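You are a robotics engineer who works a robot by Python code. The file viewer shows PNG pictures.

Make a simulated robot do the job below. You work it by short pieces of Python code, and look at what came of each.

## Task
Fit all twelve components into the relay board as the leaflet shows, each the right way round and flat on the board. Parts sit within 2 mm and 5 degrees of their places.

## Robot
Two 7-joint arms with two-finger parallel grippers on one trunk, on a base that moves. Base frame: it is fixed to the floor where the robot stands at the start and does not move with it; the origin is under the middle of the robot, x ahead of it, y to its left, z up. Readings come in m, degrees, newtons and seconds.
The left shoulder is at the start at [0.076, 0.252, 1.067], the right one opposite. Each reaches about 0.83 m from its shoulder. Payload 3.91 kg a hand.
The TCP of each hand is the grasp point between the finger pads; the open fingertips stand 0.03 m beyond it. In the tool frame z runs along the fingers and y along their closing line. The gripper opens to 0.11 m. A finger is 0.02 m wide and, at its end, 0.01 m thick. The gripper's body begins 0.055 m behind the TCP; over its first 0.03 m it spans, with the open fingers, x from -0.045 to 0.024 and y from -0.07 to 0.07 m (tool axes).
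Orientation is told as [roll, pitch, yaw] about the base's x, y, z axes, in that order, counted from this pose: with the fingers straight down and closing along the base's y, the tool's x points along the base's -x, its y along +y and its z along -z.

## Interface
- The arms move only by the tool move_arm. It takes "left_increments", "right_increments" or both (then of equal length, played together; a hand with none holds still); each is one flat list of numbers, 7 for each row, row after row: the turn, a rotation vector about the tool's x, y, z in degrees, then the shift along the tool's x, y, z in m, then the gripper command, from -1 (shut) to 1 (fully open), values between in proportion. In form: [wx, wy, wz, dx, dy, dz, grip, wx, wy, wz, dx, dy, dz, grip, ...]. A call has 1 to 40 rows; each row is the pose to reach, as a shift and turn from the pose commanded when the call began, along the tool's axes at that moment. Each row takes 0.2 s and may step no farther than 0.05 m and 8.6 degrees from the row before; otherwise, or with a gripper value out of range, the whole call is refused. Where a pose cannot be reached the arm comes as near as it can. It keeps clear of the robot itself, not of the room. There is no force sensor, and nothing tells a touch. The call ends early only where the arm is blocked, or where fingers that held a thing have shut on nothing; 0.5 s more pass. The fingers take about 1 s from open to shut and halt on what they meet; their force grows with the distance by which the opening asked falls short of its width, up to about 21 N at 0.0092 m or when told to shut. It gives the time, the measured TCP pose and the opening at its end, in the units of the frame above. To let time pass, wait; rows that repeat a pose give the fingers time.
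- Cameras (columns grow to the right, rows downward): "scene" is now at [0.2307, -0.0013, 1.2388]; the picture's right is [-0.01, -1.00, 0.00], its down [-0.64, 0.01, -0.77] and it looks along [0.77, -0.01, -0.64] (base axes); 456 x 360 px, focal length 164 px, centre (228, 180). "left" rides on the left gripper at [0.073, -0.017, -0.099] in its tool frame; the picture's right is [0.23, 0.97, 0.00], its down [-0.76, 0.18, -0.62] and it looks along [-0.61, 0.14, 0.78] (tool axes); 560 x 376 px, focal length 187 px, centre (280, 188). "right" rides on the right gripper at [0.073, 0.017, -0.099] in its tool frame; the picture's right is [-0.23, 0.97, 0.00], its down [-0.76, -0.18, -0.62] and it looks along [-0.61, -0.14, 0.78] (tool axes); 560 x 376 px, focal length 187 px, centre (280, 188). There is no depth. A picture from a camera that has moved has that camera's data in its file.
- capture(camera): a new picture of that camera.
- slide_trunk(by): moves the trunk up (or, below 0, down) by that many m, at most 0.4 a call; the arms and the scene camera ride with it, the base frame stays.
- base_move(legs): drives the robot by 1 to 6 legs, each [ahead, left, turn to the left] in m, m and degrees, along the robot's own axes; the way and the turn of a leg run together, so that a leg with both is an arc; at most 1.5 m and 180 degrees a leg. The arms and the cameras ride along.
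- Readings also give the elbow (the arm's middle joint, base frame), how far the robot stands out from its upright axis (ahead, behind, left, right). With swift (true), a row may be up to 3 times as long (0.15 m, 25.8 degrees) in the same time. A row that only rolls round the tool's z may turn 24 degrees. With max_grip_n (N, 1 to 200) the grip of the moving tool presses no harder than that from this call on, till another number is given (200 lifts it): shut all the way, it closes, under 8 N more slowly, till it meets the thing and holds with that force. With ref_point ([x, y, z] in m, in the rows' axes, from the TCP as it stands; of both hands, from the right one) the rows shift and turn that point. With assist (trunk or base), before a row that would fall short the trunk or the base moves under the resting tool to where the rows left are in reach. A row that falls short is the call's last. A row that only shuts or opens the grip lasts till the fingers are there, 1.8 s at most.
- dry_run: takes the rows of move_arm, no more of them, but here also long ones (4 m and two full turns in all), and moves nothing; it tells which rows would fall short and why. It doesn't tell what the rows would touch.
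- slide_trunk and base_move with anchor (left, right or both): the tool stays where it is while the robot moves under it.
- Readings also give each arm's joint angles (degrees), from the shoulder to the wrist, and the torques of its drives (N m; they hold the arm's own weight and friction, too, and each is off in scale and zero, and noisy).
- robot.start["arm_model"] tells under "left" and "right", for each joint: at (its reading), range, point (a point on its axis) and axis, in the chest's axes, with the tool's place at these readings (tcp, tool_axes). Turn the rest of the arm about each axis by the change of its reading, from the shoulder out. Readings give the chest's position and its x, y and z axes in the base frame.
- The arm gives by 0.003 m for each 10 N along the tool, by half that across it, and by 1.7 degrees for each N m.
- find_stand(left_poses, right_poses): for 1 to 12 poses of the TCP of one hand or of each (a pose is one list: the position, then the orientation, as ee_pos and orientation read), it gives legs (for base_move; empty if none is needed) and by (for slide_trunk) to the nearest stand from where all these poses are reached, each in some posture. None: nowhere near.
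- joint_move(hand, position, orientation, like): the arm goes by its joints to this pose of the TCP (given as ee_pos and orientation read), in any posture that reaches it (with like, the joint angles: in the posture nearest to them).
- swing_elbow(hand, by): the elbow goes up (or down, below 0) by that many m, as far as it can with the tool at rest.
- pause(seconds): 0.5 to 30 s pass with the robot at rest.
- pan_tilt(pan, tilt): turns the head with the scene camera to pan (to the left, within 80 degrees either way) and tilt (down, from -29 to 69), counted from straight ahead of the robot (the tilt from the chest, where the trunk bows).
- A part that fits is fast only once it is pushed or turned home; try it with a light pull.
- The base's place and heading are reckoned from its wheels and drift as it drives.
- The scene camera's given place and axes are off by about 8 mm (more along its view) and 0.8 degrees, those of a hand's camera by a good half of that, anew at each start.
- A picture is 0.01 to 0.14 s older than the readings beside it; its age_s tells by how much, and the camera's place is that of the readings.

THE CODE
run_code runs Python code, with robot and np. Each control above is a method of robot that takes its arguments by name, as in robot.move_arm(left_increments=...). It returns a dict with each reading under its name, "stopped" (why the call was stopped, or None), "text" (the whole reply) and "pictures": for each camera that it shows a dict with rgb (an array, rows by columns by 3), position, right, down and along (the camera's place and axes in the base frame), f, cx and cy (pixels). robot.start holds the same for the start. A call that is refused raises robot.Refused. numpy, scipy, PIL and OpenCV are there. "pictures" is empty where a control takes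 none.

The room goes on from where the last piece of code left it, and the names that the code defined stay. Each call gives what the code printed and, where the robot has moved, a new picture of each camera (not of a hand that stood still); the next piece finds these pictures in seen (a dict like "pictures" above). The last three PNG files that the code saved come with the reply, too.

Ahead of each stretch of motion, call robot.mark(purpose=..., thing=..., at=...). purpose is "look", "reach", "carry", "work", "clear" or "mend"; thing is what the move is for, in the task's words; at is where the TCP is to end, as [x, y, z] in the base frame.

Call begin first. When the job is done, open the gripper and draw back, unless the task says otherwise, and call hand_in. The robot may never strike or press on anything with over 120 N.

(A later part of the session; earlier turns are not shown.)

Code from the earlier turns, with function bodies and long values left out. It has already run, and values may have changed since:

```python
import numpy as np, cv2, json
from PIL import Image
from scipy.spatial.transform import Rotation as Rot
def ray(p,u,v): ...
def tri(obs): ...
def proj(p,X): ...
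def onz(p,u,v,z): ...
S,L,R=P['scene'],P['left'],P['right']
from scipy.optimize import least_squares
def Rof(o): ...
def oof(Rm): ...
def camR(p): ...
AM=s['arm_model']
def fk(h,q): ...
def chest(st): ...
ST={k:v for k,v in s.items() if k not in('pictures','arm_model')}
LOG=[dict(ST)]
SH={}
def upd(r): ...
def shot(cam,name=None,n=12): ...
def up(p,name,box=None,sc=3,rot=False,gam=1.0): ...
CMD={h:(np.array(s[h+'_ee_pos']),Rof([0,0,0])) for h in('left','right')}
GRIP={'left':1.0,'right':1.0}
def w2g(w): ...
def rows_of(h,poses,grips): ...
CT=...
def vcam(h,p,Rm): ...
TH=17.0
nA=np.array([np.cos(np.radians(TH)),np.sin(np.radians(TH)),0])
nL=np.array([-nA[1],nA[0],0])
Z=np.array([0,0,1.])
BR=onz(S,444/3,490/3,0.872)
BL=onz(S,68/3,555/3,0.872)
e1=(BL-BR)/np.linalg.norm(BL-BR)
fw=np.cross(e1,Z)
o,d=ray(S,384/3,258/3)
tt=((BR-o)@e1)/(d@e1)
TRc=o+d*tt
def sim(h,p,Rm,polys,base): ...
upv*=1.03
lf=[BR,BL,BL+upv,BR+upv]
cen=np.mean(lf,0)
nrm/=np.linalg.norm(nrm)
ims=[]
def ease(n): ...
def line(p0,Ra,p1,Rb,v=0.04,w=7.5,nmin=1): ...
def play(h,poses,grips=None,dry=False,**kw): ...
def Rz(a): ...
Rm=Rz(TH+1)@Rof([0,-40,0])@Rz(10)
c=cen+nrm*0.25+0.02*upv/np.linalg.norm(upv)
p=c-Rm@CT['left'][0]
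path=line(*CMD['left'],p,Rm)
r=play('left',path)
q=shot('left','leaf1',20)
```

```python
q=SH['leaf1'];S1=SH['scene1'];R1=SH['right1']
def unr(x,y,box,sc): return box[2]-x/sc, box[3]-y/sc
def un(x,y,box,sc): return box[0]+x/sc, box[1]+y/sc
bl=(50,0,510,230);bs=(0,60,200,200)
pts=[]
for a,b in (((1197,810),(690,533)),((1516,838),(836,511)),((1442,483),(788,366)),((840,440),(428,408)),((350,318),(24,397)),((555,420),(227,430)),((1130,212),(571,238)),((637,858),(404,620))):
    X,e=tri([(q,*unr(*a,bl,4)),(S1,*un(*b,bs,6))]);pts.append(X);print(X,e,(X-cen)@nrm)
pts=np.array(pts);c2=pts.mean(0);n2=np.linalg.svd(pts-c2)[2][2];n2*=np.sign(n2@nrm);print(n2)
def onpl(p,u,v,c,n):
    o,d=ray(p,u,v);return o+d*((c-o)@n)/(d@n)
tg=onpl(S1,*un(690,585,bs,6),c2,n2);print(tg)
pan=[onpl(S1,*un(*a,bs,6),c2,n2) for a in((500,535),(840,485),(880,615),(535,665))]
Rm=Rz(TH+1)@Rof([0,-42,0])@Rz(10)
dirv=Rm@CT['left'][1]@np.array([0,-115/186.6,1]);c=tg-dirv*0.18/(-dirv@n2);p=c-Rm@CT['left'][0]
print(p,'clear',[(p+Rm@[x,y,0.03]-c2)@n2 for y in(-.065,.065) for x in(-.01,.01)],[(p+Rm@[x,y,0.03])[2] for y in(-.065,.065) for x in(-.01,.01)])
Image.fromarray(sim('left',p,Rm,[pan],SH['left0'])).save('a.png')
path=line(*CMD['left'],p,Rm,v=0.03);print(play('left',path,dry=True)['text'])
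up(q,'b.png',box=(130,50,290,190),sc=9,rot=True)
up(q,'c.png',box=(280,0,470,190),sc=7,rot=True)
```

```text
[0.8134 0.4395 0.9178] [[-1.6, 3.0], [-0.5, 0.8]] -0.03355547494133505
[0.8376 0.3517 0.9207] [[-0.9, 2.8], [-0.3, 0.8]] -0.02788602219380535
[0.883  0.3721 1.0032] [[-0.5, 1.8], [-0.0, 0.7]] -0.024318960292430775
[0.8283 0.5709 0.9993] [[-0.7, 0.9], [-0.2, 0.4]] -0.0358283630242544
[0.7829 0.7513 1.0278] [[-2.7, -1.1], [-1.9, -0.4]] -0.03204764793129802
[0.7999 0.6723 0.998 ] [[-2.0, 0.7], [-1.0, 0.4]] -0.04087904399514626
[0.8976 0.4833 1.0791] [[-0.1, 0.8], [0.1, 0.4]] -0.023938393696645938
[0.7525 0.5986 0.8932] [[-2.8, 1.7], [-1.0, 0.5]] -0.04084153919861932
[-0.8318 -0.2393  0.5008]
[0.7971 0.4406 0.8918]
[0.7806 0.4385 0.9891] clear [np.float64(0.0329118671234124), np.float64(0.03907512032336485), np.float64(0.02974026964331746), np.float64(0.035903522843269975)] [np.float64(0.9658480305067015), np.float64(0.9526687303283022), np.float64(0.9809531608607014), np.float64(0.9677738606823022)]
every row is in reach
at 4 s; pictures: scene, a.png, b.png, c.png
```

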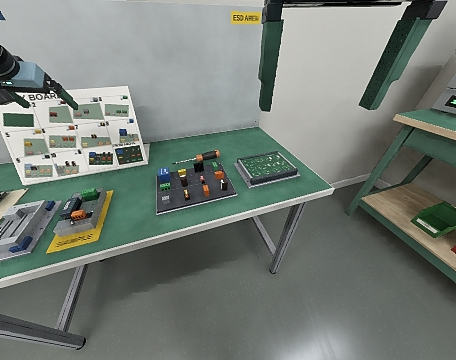

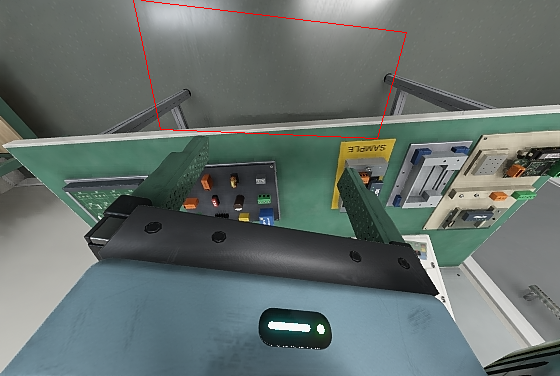

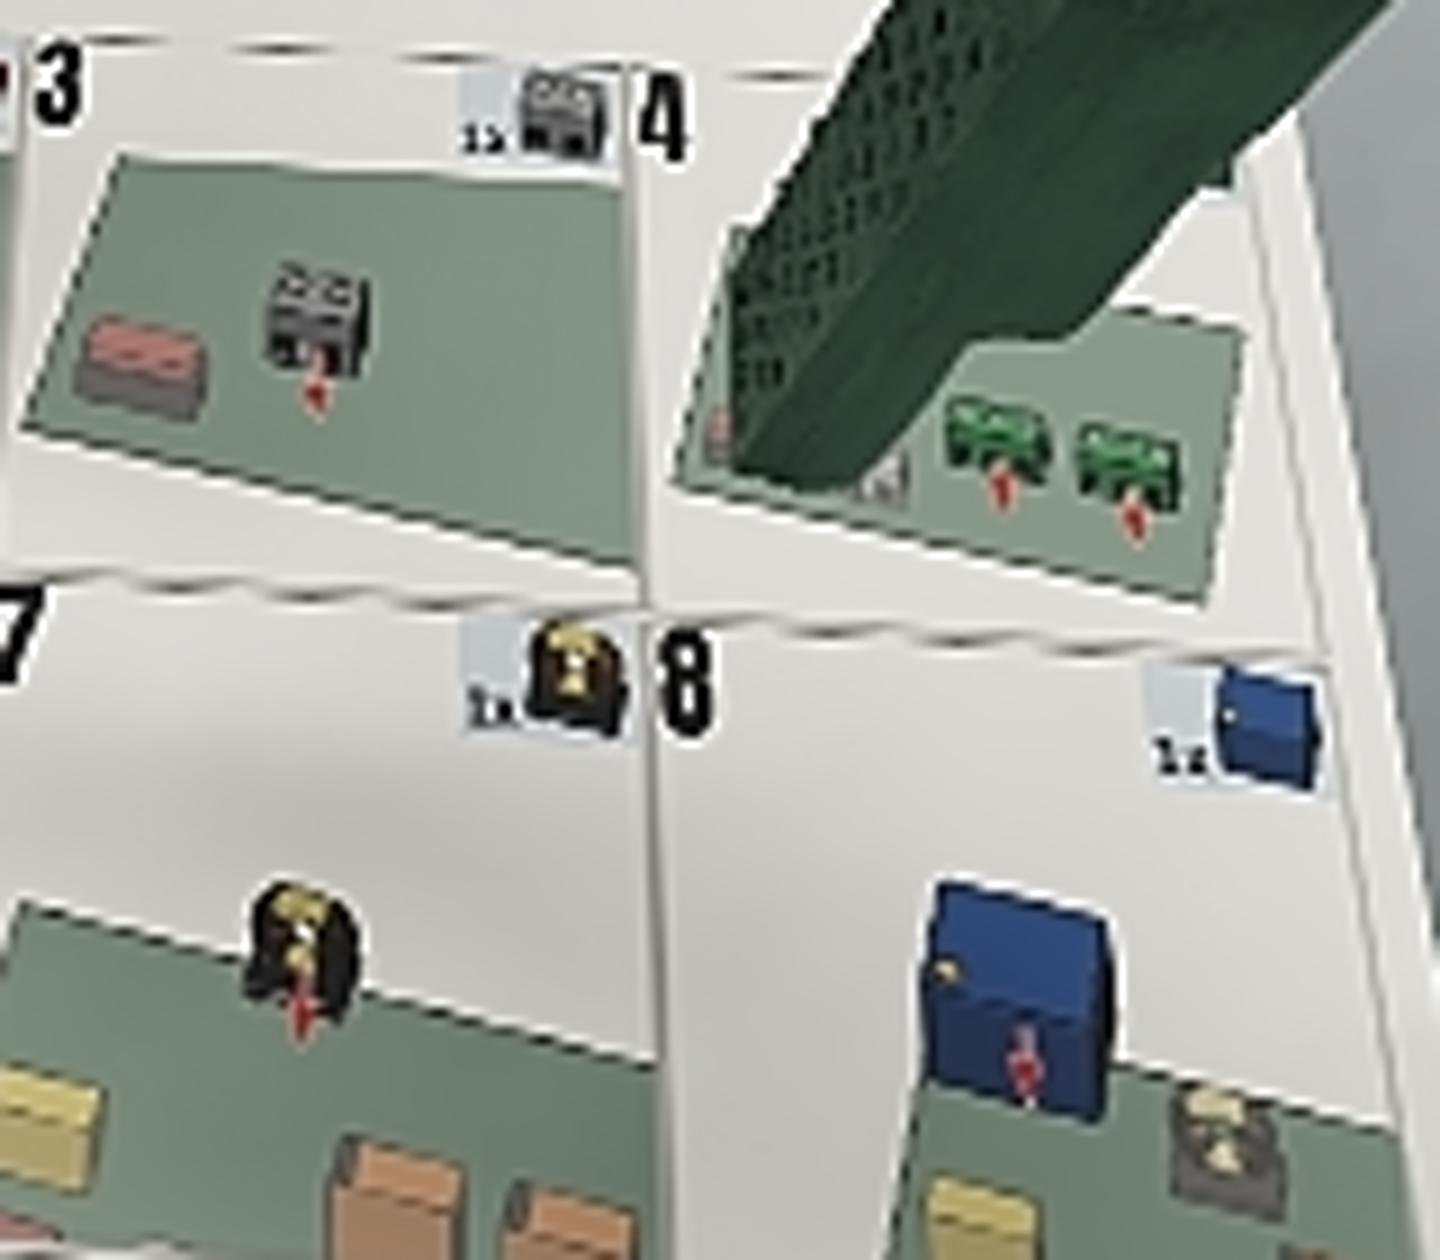

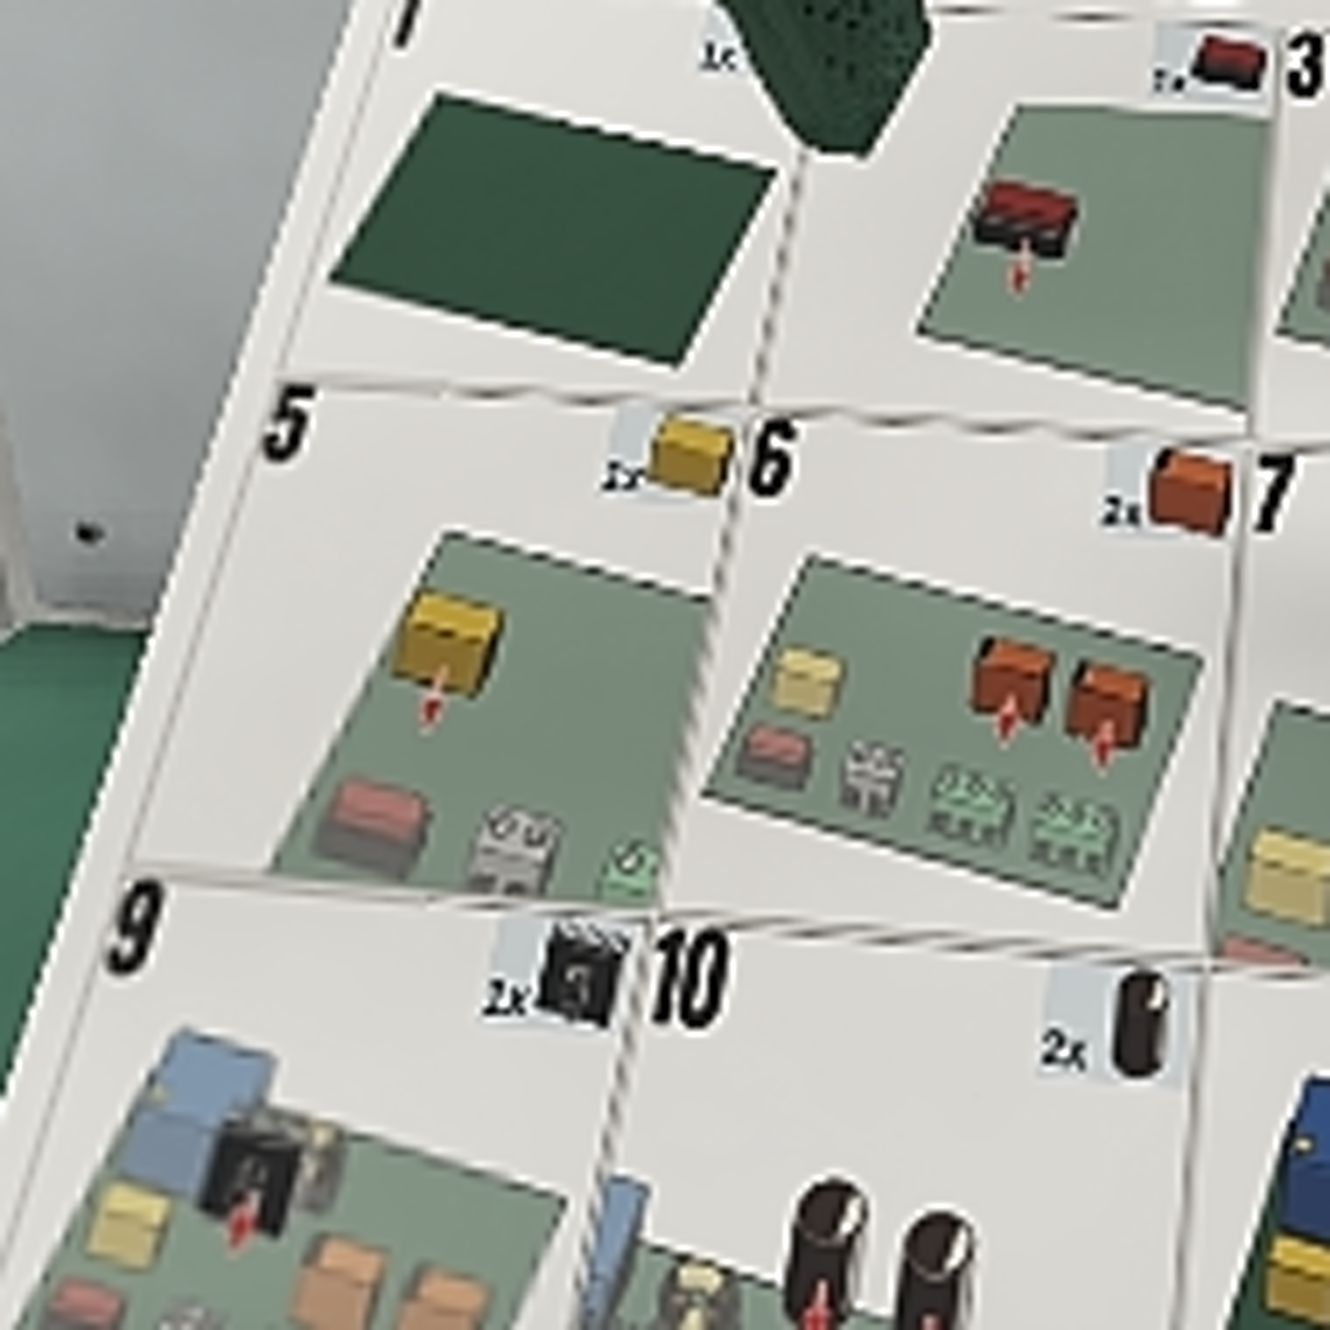

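```python
dirv=Rm@CT['left'][1]@np.array([-0.05,-108/186.6,1]);c=tg-dirv*0.205/(-dirv@n2);p=c-Rm@CT['left'][0]
print(p,'clear',[round((p+Rm@[x,y,0.03]-c2)@n2,3) for y in(-.065,.065) for x in(-.01,.01)],[round((p+Rm@[x,y,0.03]-cen)@nrm,3) for y in(-.065,.065) for x in(-.01,.01)])
path=line(*CMD['left'],p,Rm,v=0.03)
robot.mark(purpose='look',thing='leaflet',at=[float(x) for x in p])
r=play('left',path)
q=shot('left','leaf2',20);shot('scene','scene2')
up(q,'a.png',box=(130,0,430,150),sc=6,rot=True,gam=0.75)
up(q,'b.png',box=(100,0,560,230),sc=4,rot=True,gam=0.8)
```

```text
[0.7569 0.4397 1.0002] clear [np.float64(0.058), np.float64(0.064), np.float64(0.055), np.float64(0.061)] [np.float64(0.028), np.float64(0.033), np.float64(0.021), np.float64(0.026)]
t 5.2 cmd [0.7569 0.4397 1.0002] [  8.8864 -41.221    4.6522] read [0.756, 0.441, 0.9999] [8.7, -41.1, 5.1] w 0.11
at 5 s; pictures: scene, left, a.png, b.png
```

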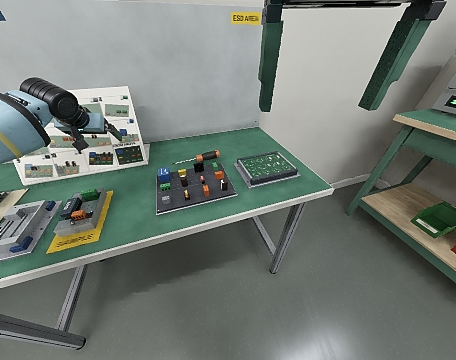

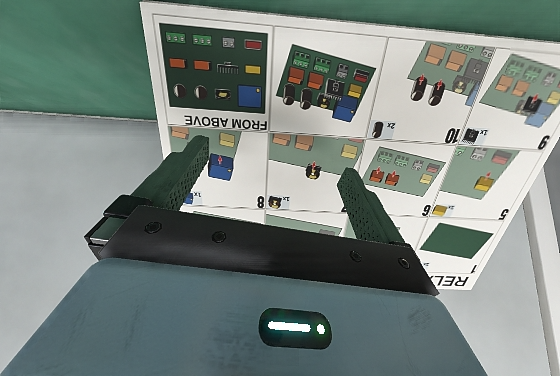

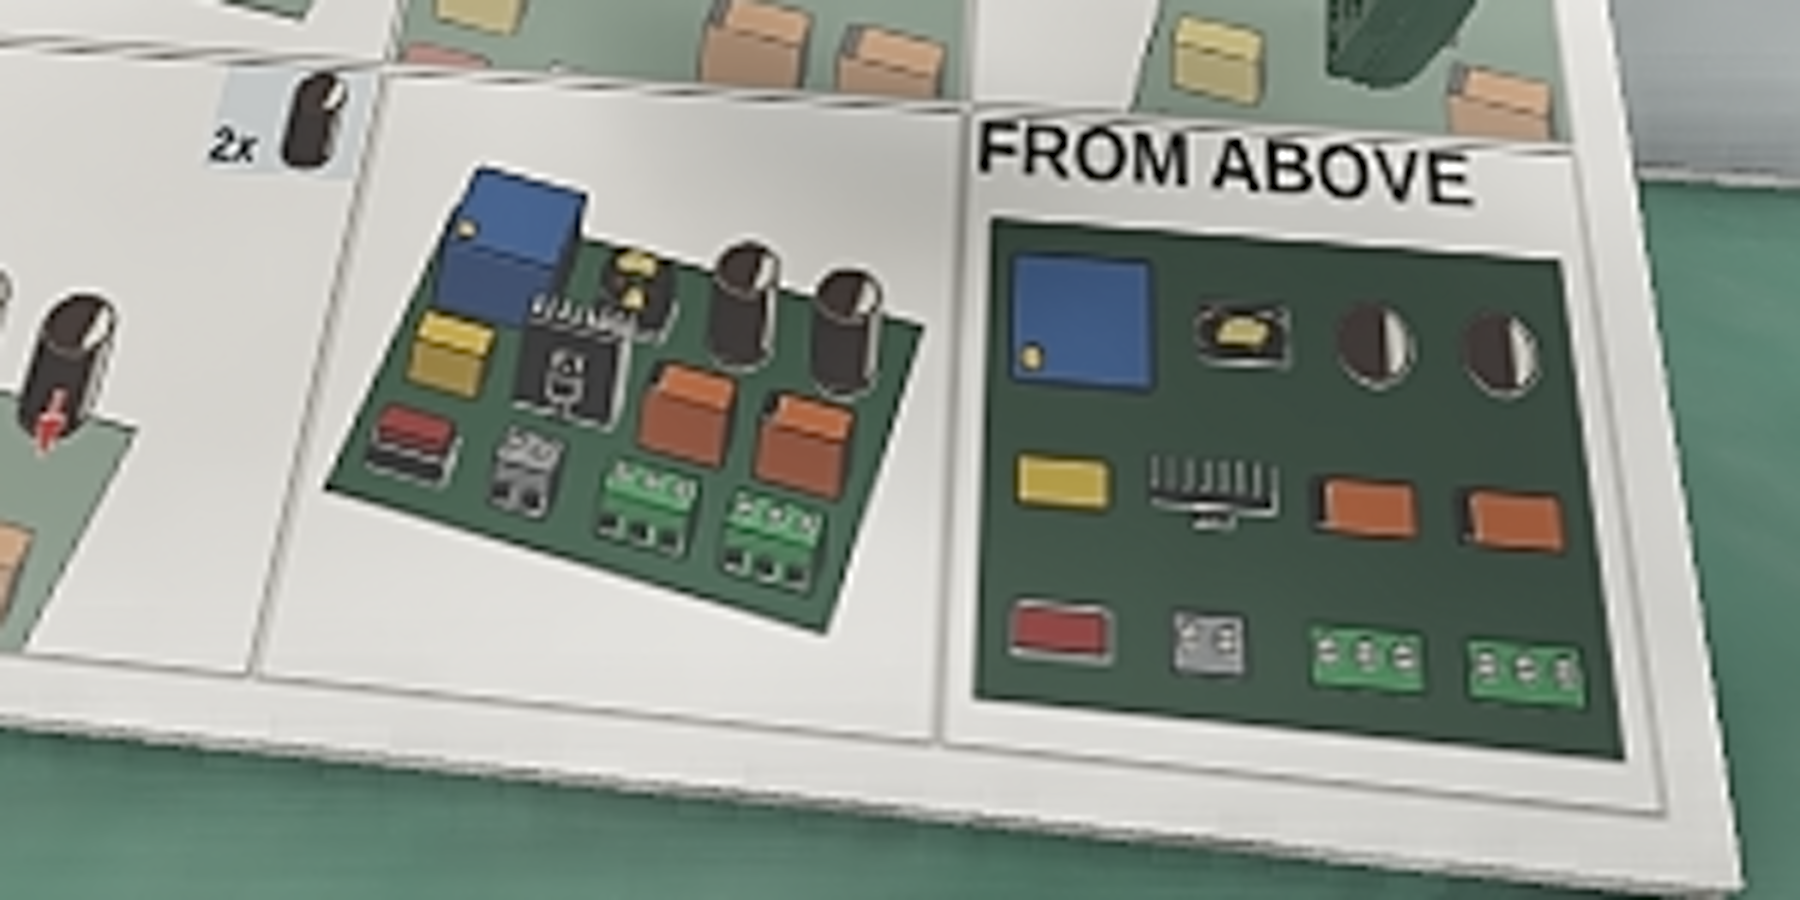

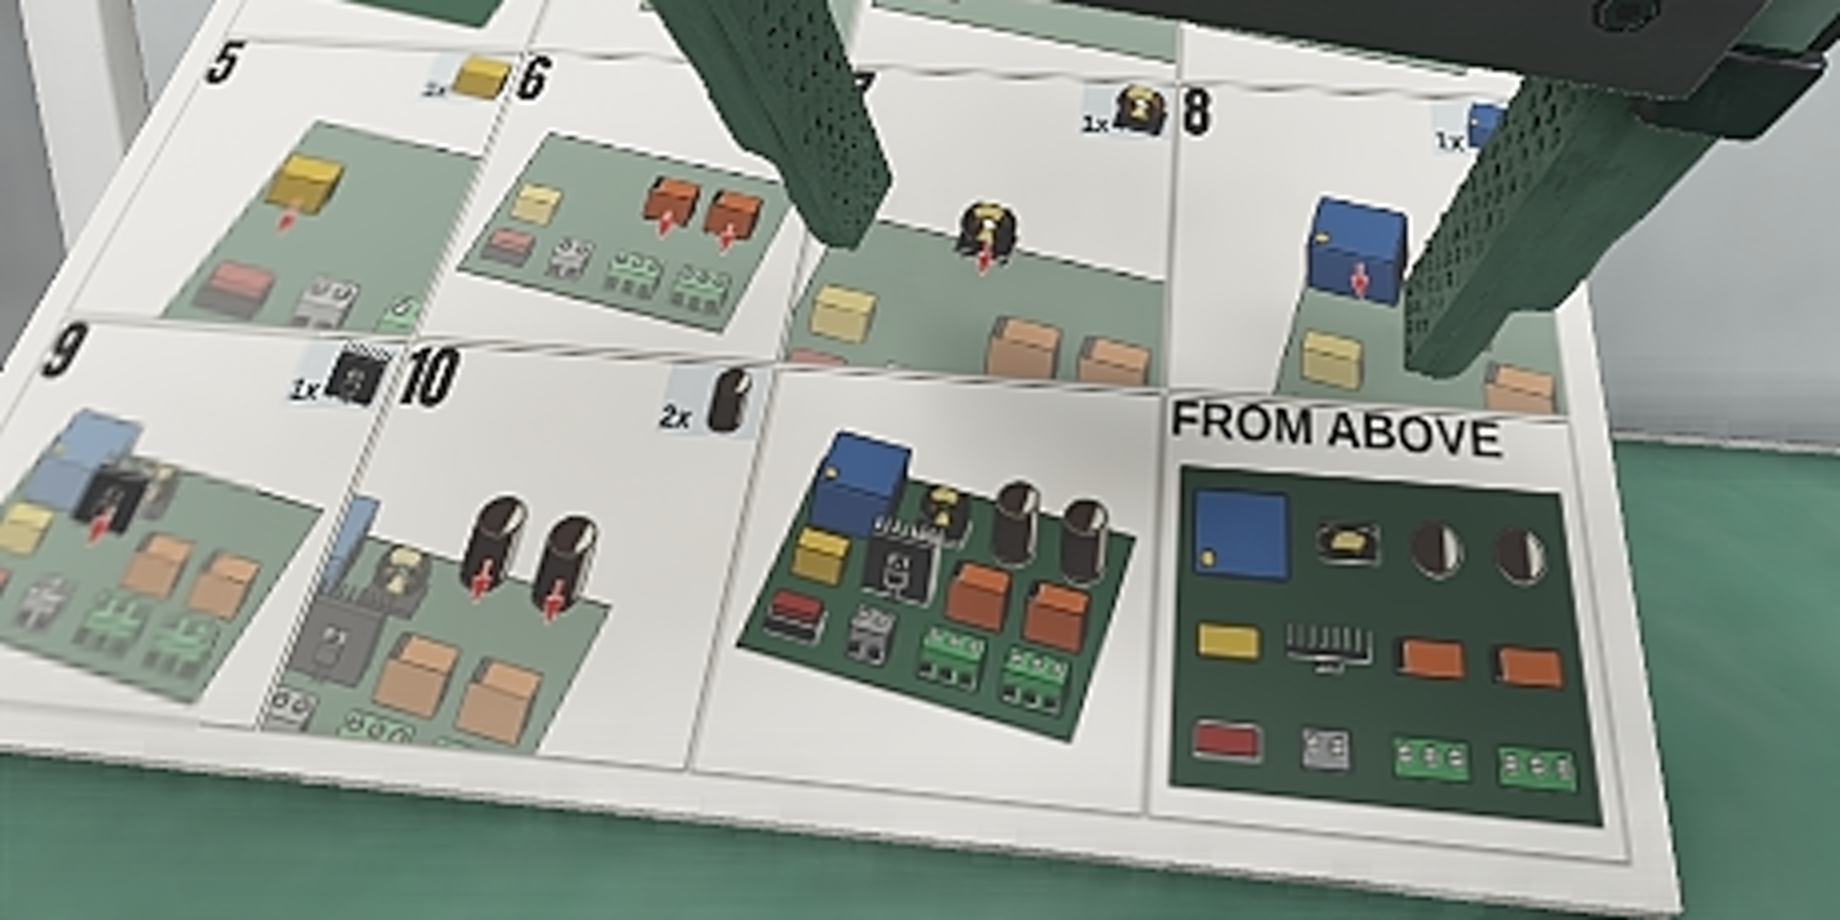

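```python
for n in('left0','leaf1','leaf2','right0','right1'):
    q=SH[n];h=q['cam'];Rt=Rof(q['st'][h+'_orientation'])
    print(n,Rt.T@(q['position']-q['st'][h+'_ee_pos']),np.degrees(Rot.from_matrix(Rt.T@camR(q)@CT[h][1].T).as_rotvec()))
    cp,cR=chest(q['st']);t,Rm_,_=fk(h,q['st'][h+'_joint angles']);print('   fk',cp+cR@t-q['st'][h+'_ee_pos'],np.degrees(Rot.from_matrix(cR@Rm_@Rt.T).as_rotvec()))
print(r['text'])
q=SH['leaf2']
src=np.float32([unr(*a,(130,0,430,150),6) for a in((992,216),(1560,259),(1625,762),(974,695))])-0.5
H=cv2.getPerspectiveTransform(src,np.float32([[50,50],[1650,50],[1650,1250],[50,1250]]))
im=cv2.warpPerspective(q['rgb'],H,(1700,1300),flags=cv2.INTER_CUBIC);LEAFTOP=im
up(im,'a.png',sc=1,gam=0.7)
X=np.array([onpl(q,*(a+0.5),c2,n2) for a in src]);print([np.linalg.norm(X[i]-X[i-1]) for i in range(4)])
for a,b in (((1197,810),(1182,465)),((1516,838),(1560,493)),((555,420),(481,76)),((1135,460),(1140,108))):
    X,e=tri([(SH['leaf1'],*unr(*a,bl,4)),(q,*unr(*b,(100,0,560,230),4))]);print(X,e,(X-c2)@n2)
print('leaflet corner',tri([(q,*unr(1682,912,(100,0,560,230),4)),(S1,*un(888,622,bs,6))]))
```

```text
left0 [ 0.0733 -0.0153 -0.0991] [0.  0.  0.1]
   fk [-0.0012 -0.0005  0.0008] [ 0.0547  0.0314 -0.0969]
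leaf1 [ 0.0722 -0.0157 -0.0984] [-0.0662 -0.0986  0.0169]
   fk [-0.0006 -0.0004  0.0009] [-0.0596 -0.0525  0.0599]
leaf2 [ 0.0718 -0.0162 -0.0988] [-0.03    0.0075  0.189 ]
   fk [-0.0002  0.0011  0.0004] [0.0409 0.0584 0.0017]
right0 [ 0.0721  0.0174 -0.1   ] [-0.  -0.   0.1]
   fk [ 0.0007 -0.0008  0.0018] [-0.0036  0.0258 -0.2316]
right1 [ 0.0721  0.0174 -0.1001] [ 0.0077 -0.0073  0.0997]
   fk [ 0.0009 -0.0005  0.0016] [ 0.0141 -0.0319 -0.201 ]
time: 5.2
left_ee_pos: [0.756, 0.441, 0.9999]
left_orientation: [8.7, -41.1, 5.1]
left_width: 0.11
left_joint angles: [126.0, 43.6, -83.1, 60.3, 63.0, -65.8, 28.3]
left_joint torques: [14.71, -1.73, 7.24, -0.12, -0.17, 0.51, -0.16]
left_elbow: [0.3365, 0.4609, 1.0878]
right_ee_pos: [0.4173, -0.1088, 1.2073]
right_orientation: [0.0, 0.0, 0.1]
right_width: 0.1101
right_joint angles: [156.6, 24.9, -76.9, 89.6, -55.5, 115.0, -103.6]
right_joint torques: [14.63, -0.72, 6.61, -3.58, -0.06, -0.07, -0.13]
right_elbow: [0.3298, -0.3685, 1.2521]
left joints allow a turn about the tool's z of: [200.0, -150.0]
trunk travel left (down, up): [-0.33, 0.185]
robot x, y, heading: [0.0007, -0.0004, -0.0]
stands out: [0.794, 0.31, 0.527, 0.438]
chest position: [0.0592, 0.0006, 1.0786]
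chest axes: [[0.8489, 0.0, -0.5286], [0.0, 1.0, 0.0], [0.5286, 0.0, 0.8489]]
head pan, tilt: [-0.8, 39.6]
[np.float64(0.06651847746068305), np.float64(0.0928183384488704), np.float64(0.06629636594083892), np.float64(0.09312334548683915)]
[0.8054 0.4413 0.9226] [[-0.5, 0.4], [0.6, -0.4]] 0.008306622808618392
[0.8311 0.3552 0.923 ] [[0.1, -0.0], [-0.2, 0.0]] 0.007785061903748334
[0.7883 0.6626 1.0061] [[-0.5, 0.4], [0.7, -0.3]] 0.011460077432928293
[0.8476 0.4702 1.005 ] [[-0.4, 0.2], [0.4, -0.2]] 0.007613208804193434
leaflet corner (array([0.8078, 0.3273, 0.8508]), [[-0.8, 3.8], [-0.2, 0.7]])
at 5 s; pictures: a.png
```

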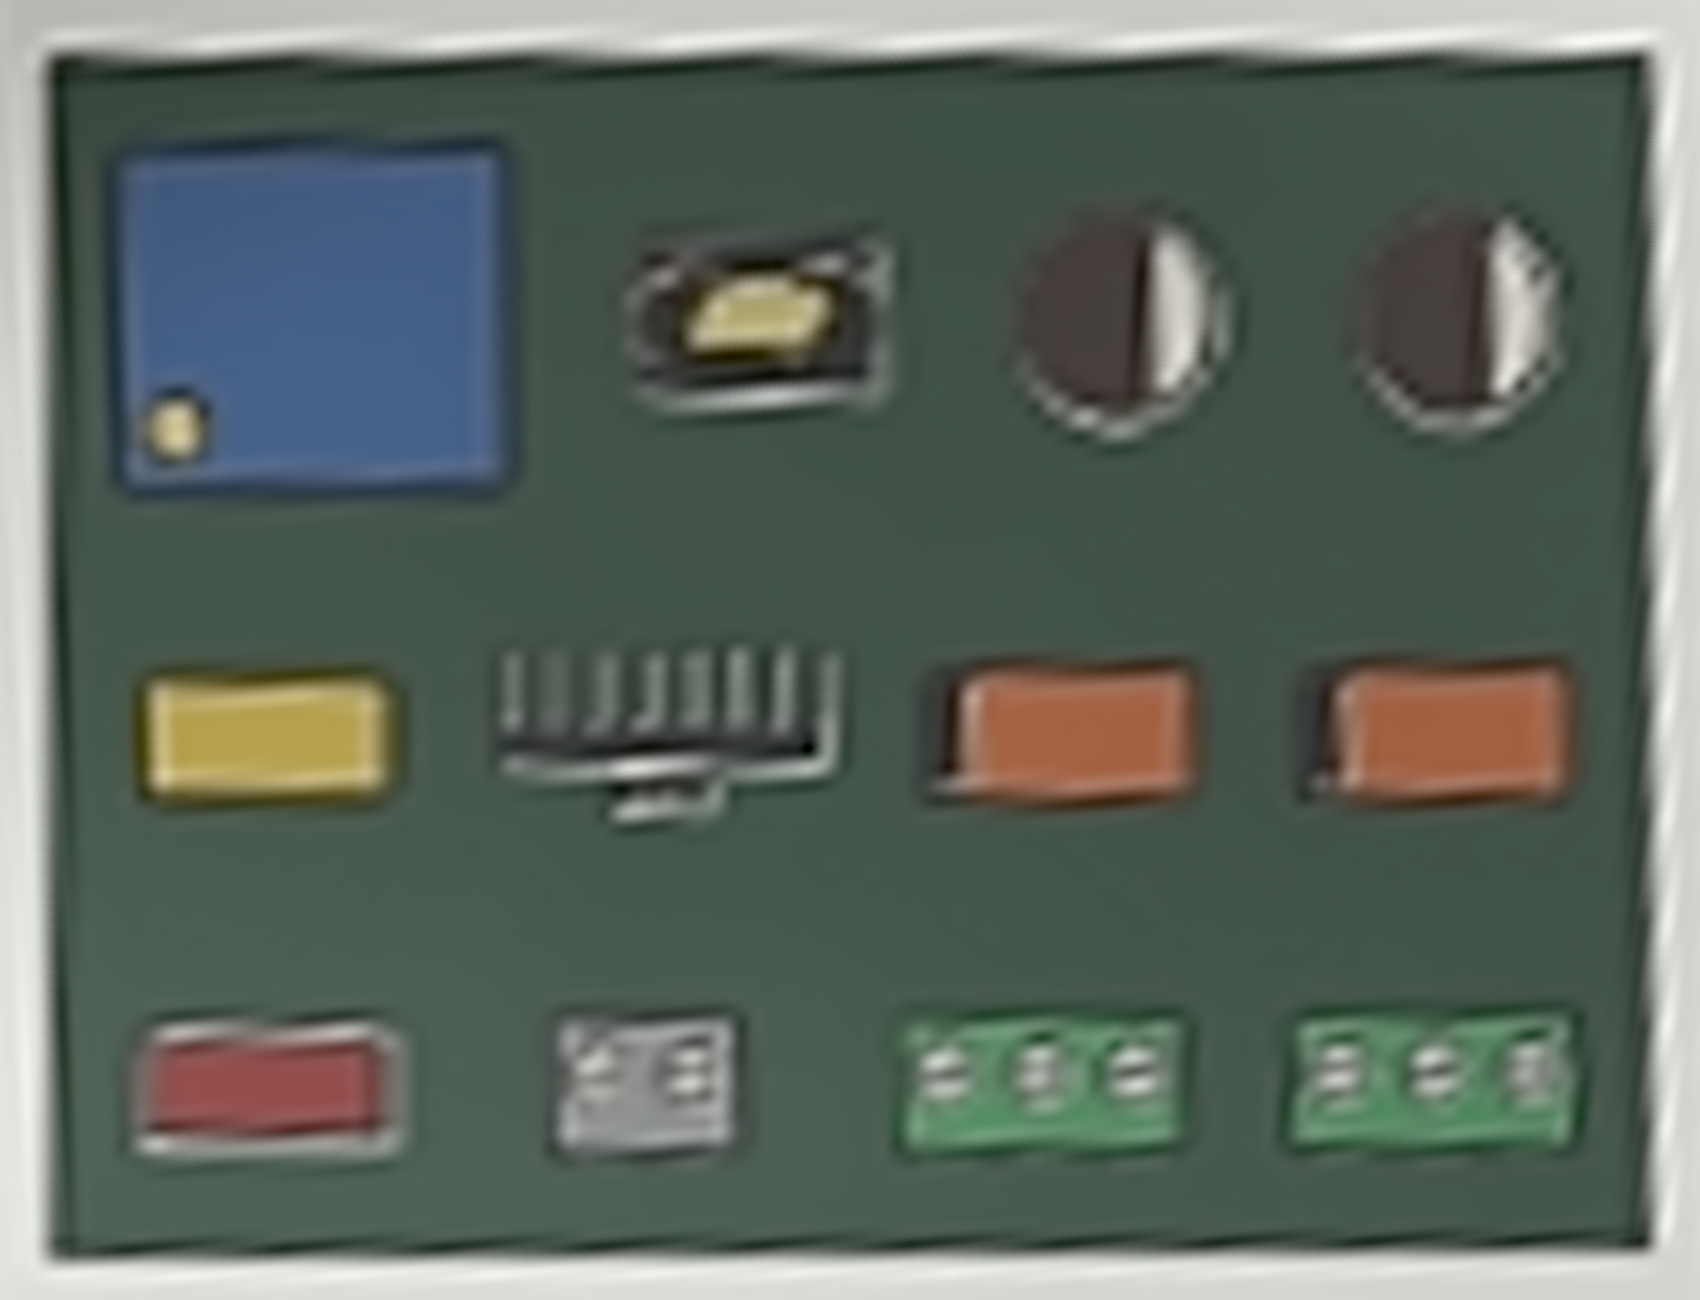

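```python
def TL(X): return np.array([X@nA,X@nL,X[2]])
bs0=(0,70,330,260);bl0=(40,130,330,240)
for nm,a,b in (('grey',(827,637),(417,352)),('fuse',(1010,540),(688,217)),('orange',(1028,585),(745,325)),('boardFR',(1478,497),(1582,289)),('blue dot',(833,513),(412,128))):
    X,e=tri([(S,*un(*a,bs0,5)),(L,*unr(*b,bl0,6))]);print(nm,X,TL(X),e)
for a in((1260,540),(1478,497),(1385,411),(1193,447)): print('board',TL(onz(S,*un(*a,bs0,5),0.885)))
for a in((783,720),(1188,622),(1105,465),(783,525)): print('tray',TL(onz(S,*un(*a,bs0,5),0.865)))
print('leg',TL(onz(S,818/3,818/3,0)),TL(onz(S,245/3,1035/3,0)),'bench2',TL(onz(S,1047/3,643/3,0)))
cp,cR=chest(ST)
lo,hi=np.array(AM['left']['range']).T
def ik(pt,Rt,q0,wq=0.0003):
    def f(qq):
        t,Rm_,pts=fk('left',qq)
        return np.r_[(cp+cR@t-pt)*10,Rot.from_matrix(cR@Rm_@Rt.T).as_rotvec()*3,wq*(qq-q0)[:6]]
    o=least_squares(f,np.clip(q0,lo+1,hi-1),bounds=(lo,hi));return o.x,np.abs(o.fun[:6]).max(),cp+cR@fk('left',o.x)[2][3]
q0=np.array([120,44,-75,90,100,-95,40.])
for A0,L0 in((0.13,-0.47),):
    for A,Lt in((0.57,0.01),(0.70,0.01),(0.57,-0.19),(0.70,-0.19),(0.6,-0.29),(0.6,-0.43),(0.7,-0.43)):
        for z in(0.92,1.0):
            qq,e,el=ik(np.array([A-A0,Lt-L0,z]),Rof([0,0,0]),q0);print(A,Lt,z,qq.round(0),round(e,4),el.round(3))
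```

```text
grey [0.5687 0.181  0.8871] [0.5968 0.0068 0.8871] [[-1.0, 2.0], [-1.5, 2.4]]
fuse [0.6696 0.0841 0.8781] [ 0.6649 -0.1153  0.8781] [[-0.5, 1.7], [-1.2, 2.2]]
orange [0.6061 0.0654 0.8918] [ 0.5987 -0.1147  0.8918] [[-0.7, 2.2], [-1.7, 2.8]]
boardFR [ 0.7007 -0.2485  0.8878] [ 0.5974 -0.4425  0.8878] [[-0.5, 1.9], [-2.2, 2.6]]
blue dot [0.6732 0.2022 0.8997] [ 0.7029 -0.0035  0.8997] [[-0.6, 1.8], [-1.1, 2.3]]
board [ 0.6123 -0.2811  0.885 ]
board [ 0.6096 -0.4541  0.885 ]
board [ 0.7401 -0.4544  0.885 ]
board [ 0.737  -0.2789  0.885 ]
tray [0.5675 0.0341 0.865 ]
tray [ 0.5713 -0.214   0.865 ]
tray [ 0.7627 -0.2128  0.865 ]
tray [0.7589 0.0366 0.865 ]
leg [ 0.5754 -0.5129  0.    ] [0.5672 0.6414 0.    ] bench2 [ 0.8114 -1.4595  0.    ]
0.57 0.01 0.92 [117.  82. -78. 107.  92. -98.  24.] 0.0001 [0.15  0.578 1.068]
0.57 0.01 1.0 [ 125.   79.  -72.  103.   95. -110.   25.] 0.0001 [0.167 0.574 1.082]
0.7 0.01 0.92 [121.  60. -80.  75.  87. -98.  14.] 0.0 [0.268 0.526 1.069]
0.7 0.01 1.0 [ 129.   58.  -79.   71.   88. -107.   13.] 0.0 [0.277 0.518 1.099]
0.57 -0.19 0.92 [118.  61. -78. 121.  93. -99.  60.] 0.0001 [0.264 0.529 1.063]
0.57 -0.19 1.0 [ 127.   58.  -73.  117.  102. -107.   61.] 0.0001 [0.274 0.521 1.093]
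0.7 -0.19 0.92 [121.  46. -81.  90.  89. -98.  44.] 0.0 [0.33  0.47  1.068]
0.7 -0.19 1.0 [ 128.   44.  -79.   86.   94. -106.   43.] 0.0 [0.335 0.461 1.103]
0.6 -0.29 0.92 [120.  43. -80. 113.  92. -98.  71.] 0.0 [0.341 0.457 1.064]
0.6 -0.29 1.0 [ 128.   41.  -76.  110.  101. -105.   71.] 0.0 [0.345 0.448 1.103]
0.6 -0.43 0.92 [122.  20. -83. 102.  92. -97.  82.] 0.0 [0.399 0.338 1.072]
0.6 -0.43 1.0 [ 130.   19.  -78.   98.   99. -103.   82.] 0.0 [0.397 0.331 1.117]
0.7 -0.43 0.92 [123.  13. -84.  77.  90. -96.  63.] 0.0001 [0.407 0.3   1.077]
0.7 -0.43 1.0 [ 130.   12.  -81.   73.   95. -103.   62.] 0.0001 [0.404 0.291 1.121]
at 5 s; pictures: none, as the robot has not moved
```

```python
p=np.array([0.53,0.45,1.06]);Rm=Rof([0,0,0])
path=line(*CMD['left'],p,Rm);n=len(path)
print(play('left',path,dry=True)['text'])
robot.mark(purpose='clear',thing='leaflet',at=[float(x) for x in p])
r=play('left',path,list(np.linspace(1,w2g(0.036),n+1)[1:]))
shot('left','pre');shot('scene','scene_pre')
B=0.13*nA-0.52*nL;leg=Rz(-TH/2)@B/0.996
robot.mark(purpose='reach',thing='components on the tray',at=[float(x) for x in B+Rz(TH)@p])
r=upd(robot.base_move(legs=[[float(leg[0]),float(leg[1]),TH]]));print(r['text'])
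for h in CMD: CMD[h]=(np.array(r[h+'_ee_pos']),Rof(r[h+'_orientation']))
q=shot('left','v0',20);shot('scene','s0',20);shot('right','r0')
up(q,'a.png',box=(0,0,460,230),sc=4,rot=True)
```

```text
every row is in reach
t 7.3 cmd [0.53 0.45 1.06] [-0.  0. -0.] read [0.5309, 0.45, 1.0609] [0.1, 0.0, -0.3] w 0.0358
time: 12.4
left_ee_pos: [0.6512, 0.1199, 1.0612]
left_orientation: [0.1, 0.1, 17.2]
left_width: 0.0358
left_joint angles: [141.7, 60.2, -86.5, 80.0, 96.4, -112.1, 21.1]
left_joint torques: [11.44, -6.1, 7.37, -0.88, 0.02, -0.06, -0.12]
left_elbow: [0.3665, 0.1076, 1.1308]
right_ee_pos: [0.7124, -0.4467, 1.2077]
right_orientation: [0.0, 0.1, 17.3]
right_width: 0.1101
right_joint angles: [156.8, 24.9, -76.9, 89.4, -55.4, 115.2, -103.6]
right_joint torques: [14.57, -0.82, 6.37, -3.55, -0.12, -0.04, -0.03]
right_elbow: [0.7044, -0.7164, 1.2509]
trunk travel left (down, up): [-0.33, 0.185]
robot x, y, heading: [0.2782, -0.469, 17.5]
stands out: [0.579, 0.31, 0.59, 0.438]
chest position: [0.3361, -0.4506, 1.0766]
chest axes: [[0.8091, 0.2545, -0.5298], [-0.2999, 0.954, 0.0002], [0.5054, 0.1587, 0.8481]]
head pan, tilt: [-0.8, 39.6]
at 12 s; pictures: scene, right, left, a.png
```

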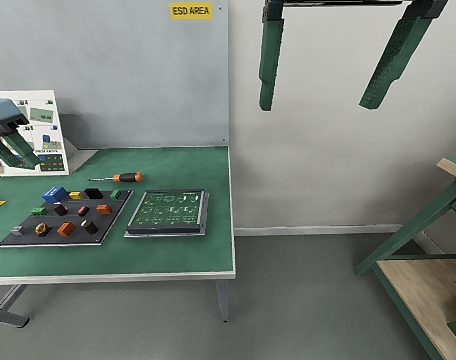

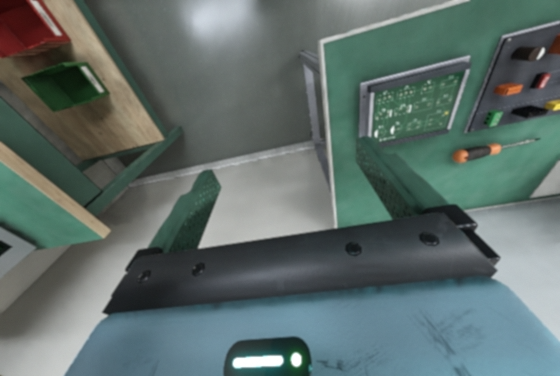

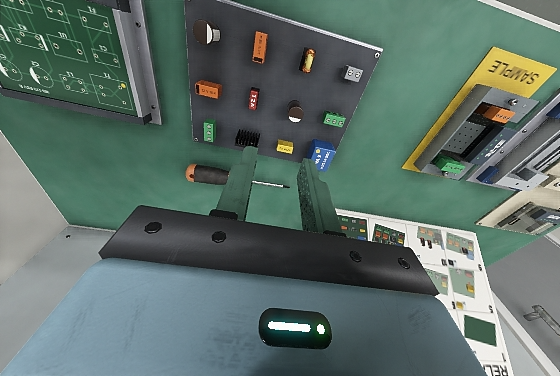

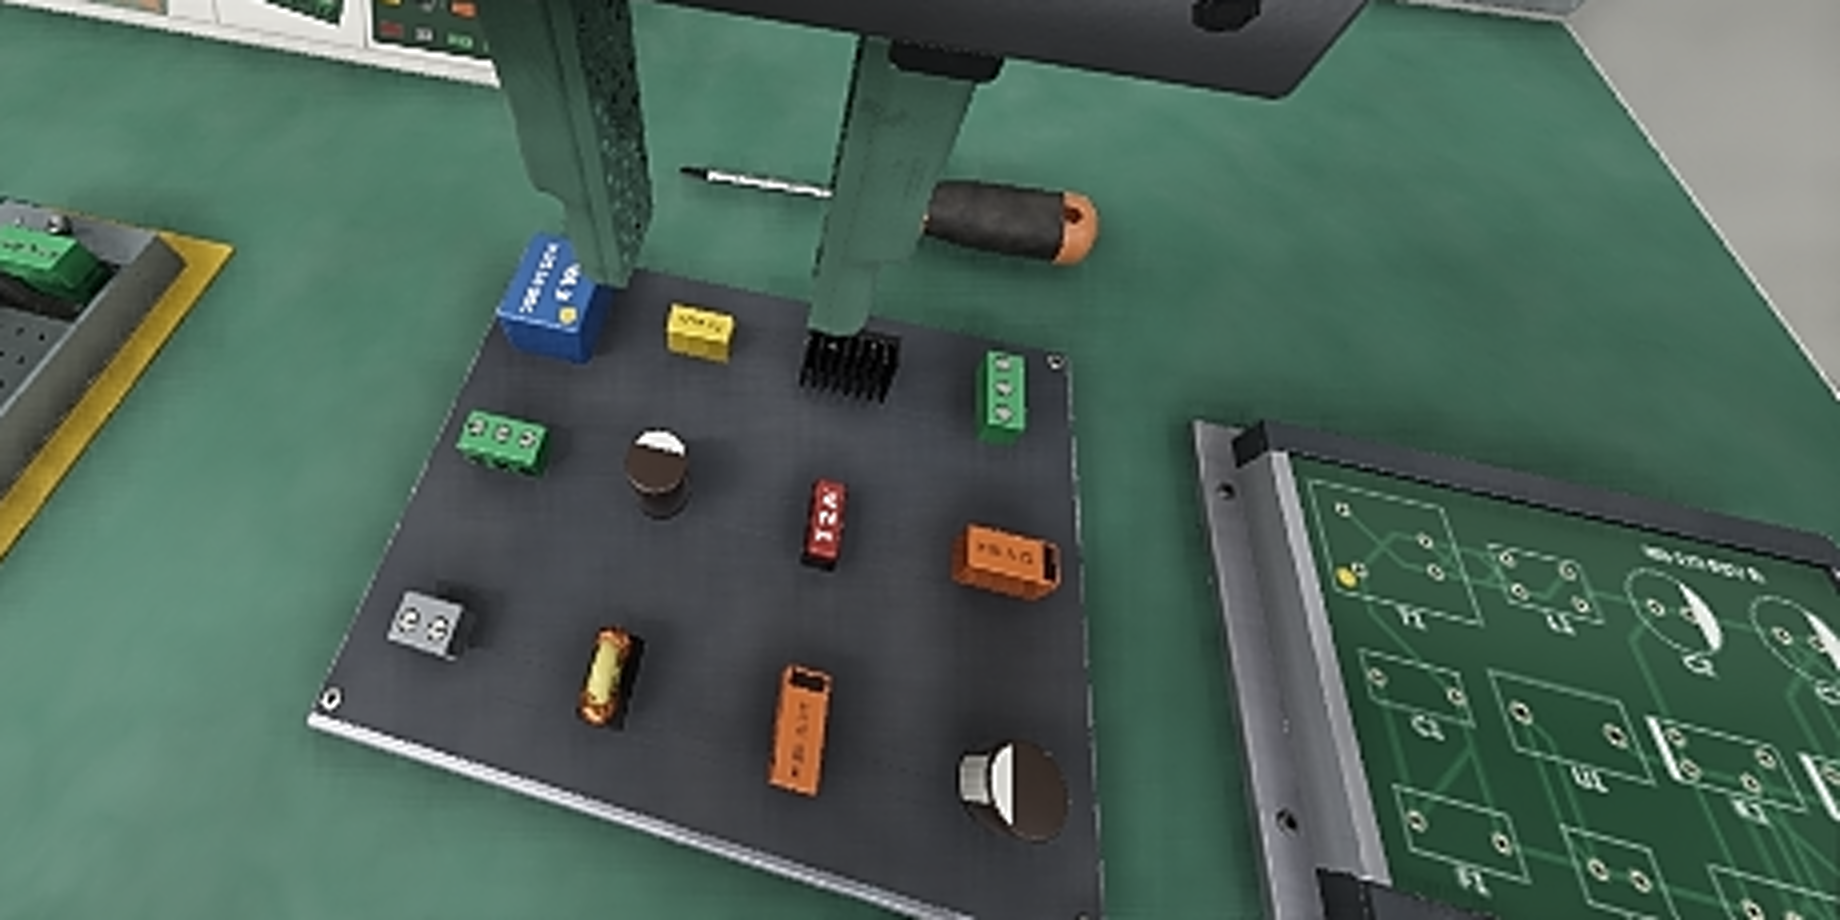

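```python
TH=17.5;RW=Rz(TH)
def W(X): return np.asarray(X)@RW       # base -> bench axes
def Bs(X): return np.asarray(X)@RW.T
def wcam(q):
    c=dict(q)
    for k in('position','right','down','along'): c[k]=W(q[k])
    return c
def ortho(c,z,xr,yr,res=0.0002,interp=cv2.INTER_CUBIC):
    xs=np.arange(xr[1],xr[0],-res);ys=np.arange(yr[1],yr[0],-res)
    X,Y=np.meshgrid(xs,ys,indexing='ij');uv=proj(c,np.stack([X,Y,np.full_like(X,z)],-1))-0.5
    return cv2.remap(c['rgb'].astype(np.float32),uv[...,0].astype(np.float32),uv[...,1].astype(np.float32),interp)
def overlay(c,polys,box,sc,name=None,rot=True,gam=1.0,col=(255,0,255)):
    im=up(c,None,box,sc,False,gam)
    for pl in polys:
        uv=(proj(c,np.array(pl))-box[:2])*sc-0.5
        if len(uv)==1: cv2.drawMarker(im,tuple(int(round(x)) for x in uv[0]),col,cv2.MARKER_CROSS,9,1)
        else: cv2.polylines(im,[(uv*16).round().astype(np.int32)],True,col,1,cv2.LINE_AA,4)
    if rot: im=np.ascontiguousarray(im[::-1,::-1])
    if name: Image.fromarray(im).save(name)
    return im
def boxp(c,d,Rm=np.eye(3)):
    V=np.array([[x,y,z] for x in(-.5,.5) for y in(-.5,.5) for z in(-.5,.5)])*d@Rm.T+c
    return [V[[0,2,6,4]],V[[1,3,7,5]],V[[0,1]],V[[2,3]],V[[4,5]],V[[6,7]]]
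def fingers(w): return boxp([0,w/2+0.005,0.015],[0.02,0.01,0.03])+boxp([0,-w/2-0.005,0.015],[0.02,0.01,0.03])
c=vcam('left',np.zeros(3),np.eye(3));c['rgb']=SH['leaf1']['rgb'];overlay(c,fingers(0.11),(140,120,400,230),7,'a.png',rot=False,gam=0.6)
c['rgb']=SH['pre']['rgb'];i1=overlay(c,fingers(0.0358),(215,135,335,200),12,rot=False,gam=0.8)
c['rgb']=SH['v0']['rgb'];i2=overlay(c,fingers(0.0358),(215,135,335,200),12,rot=False,gam=0.8)
Image.fromarray(np.vstack([i1,i2])).save('b.png')
up(ortho(wcam(SH['v0']),0.885,(0.55,0.80),(-0.48,0.06),0.0003),'c.png',sc=1)
```

```text
at 12 s; pictures: a.png, b.png, c.png
```

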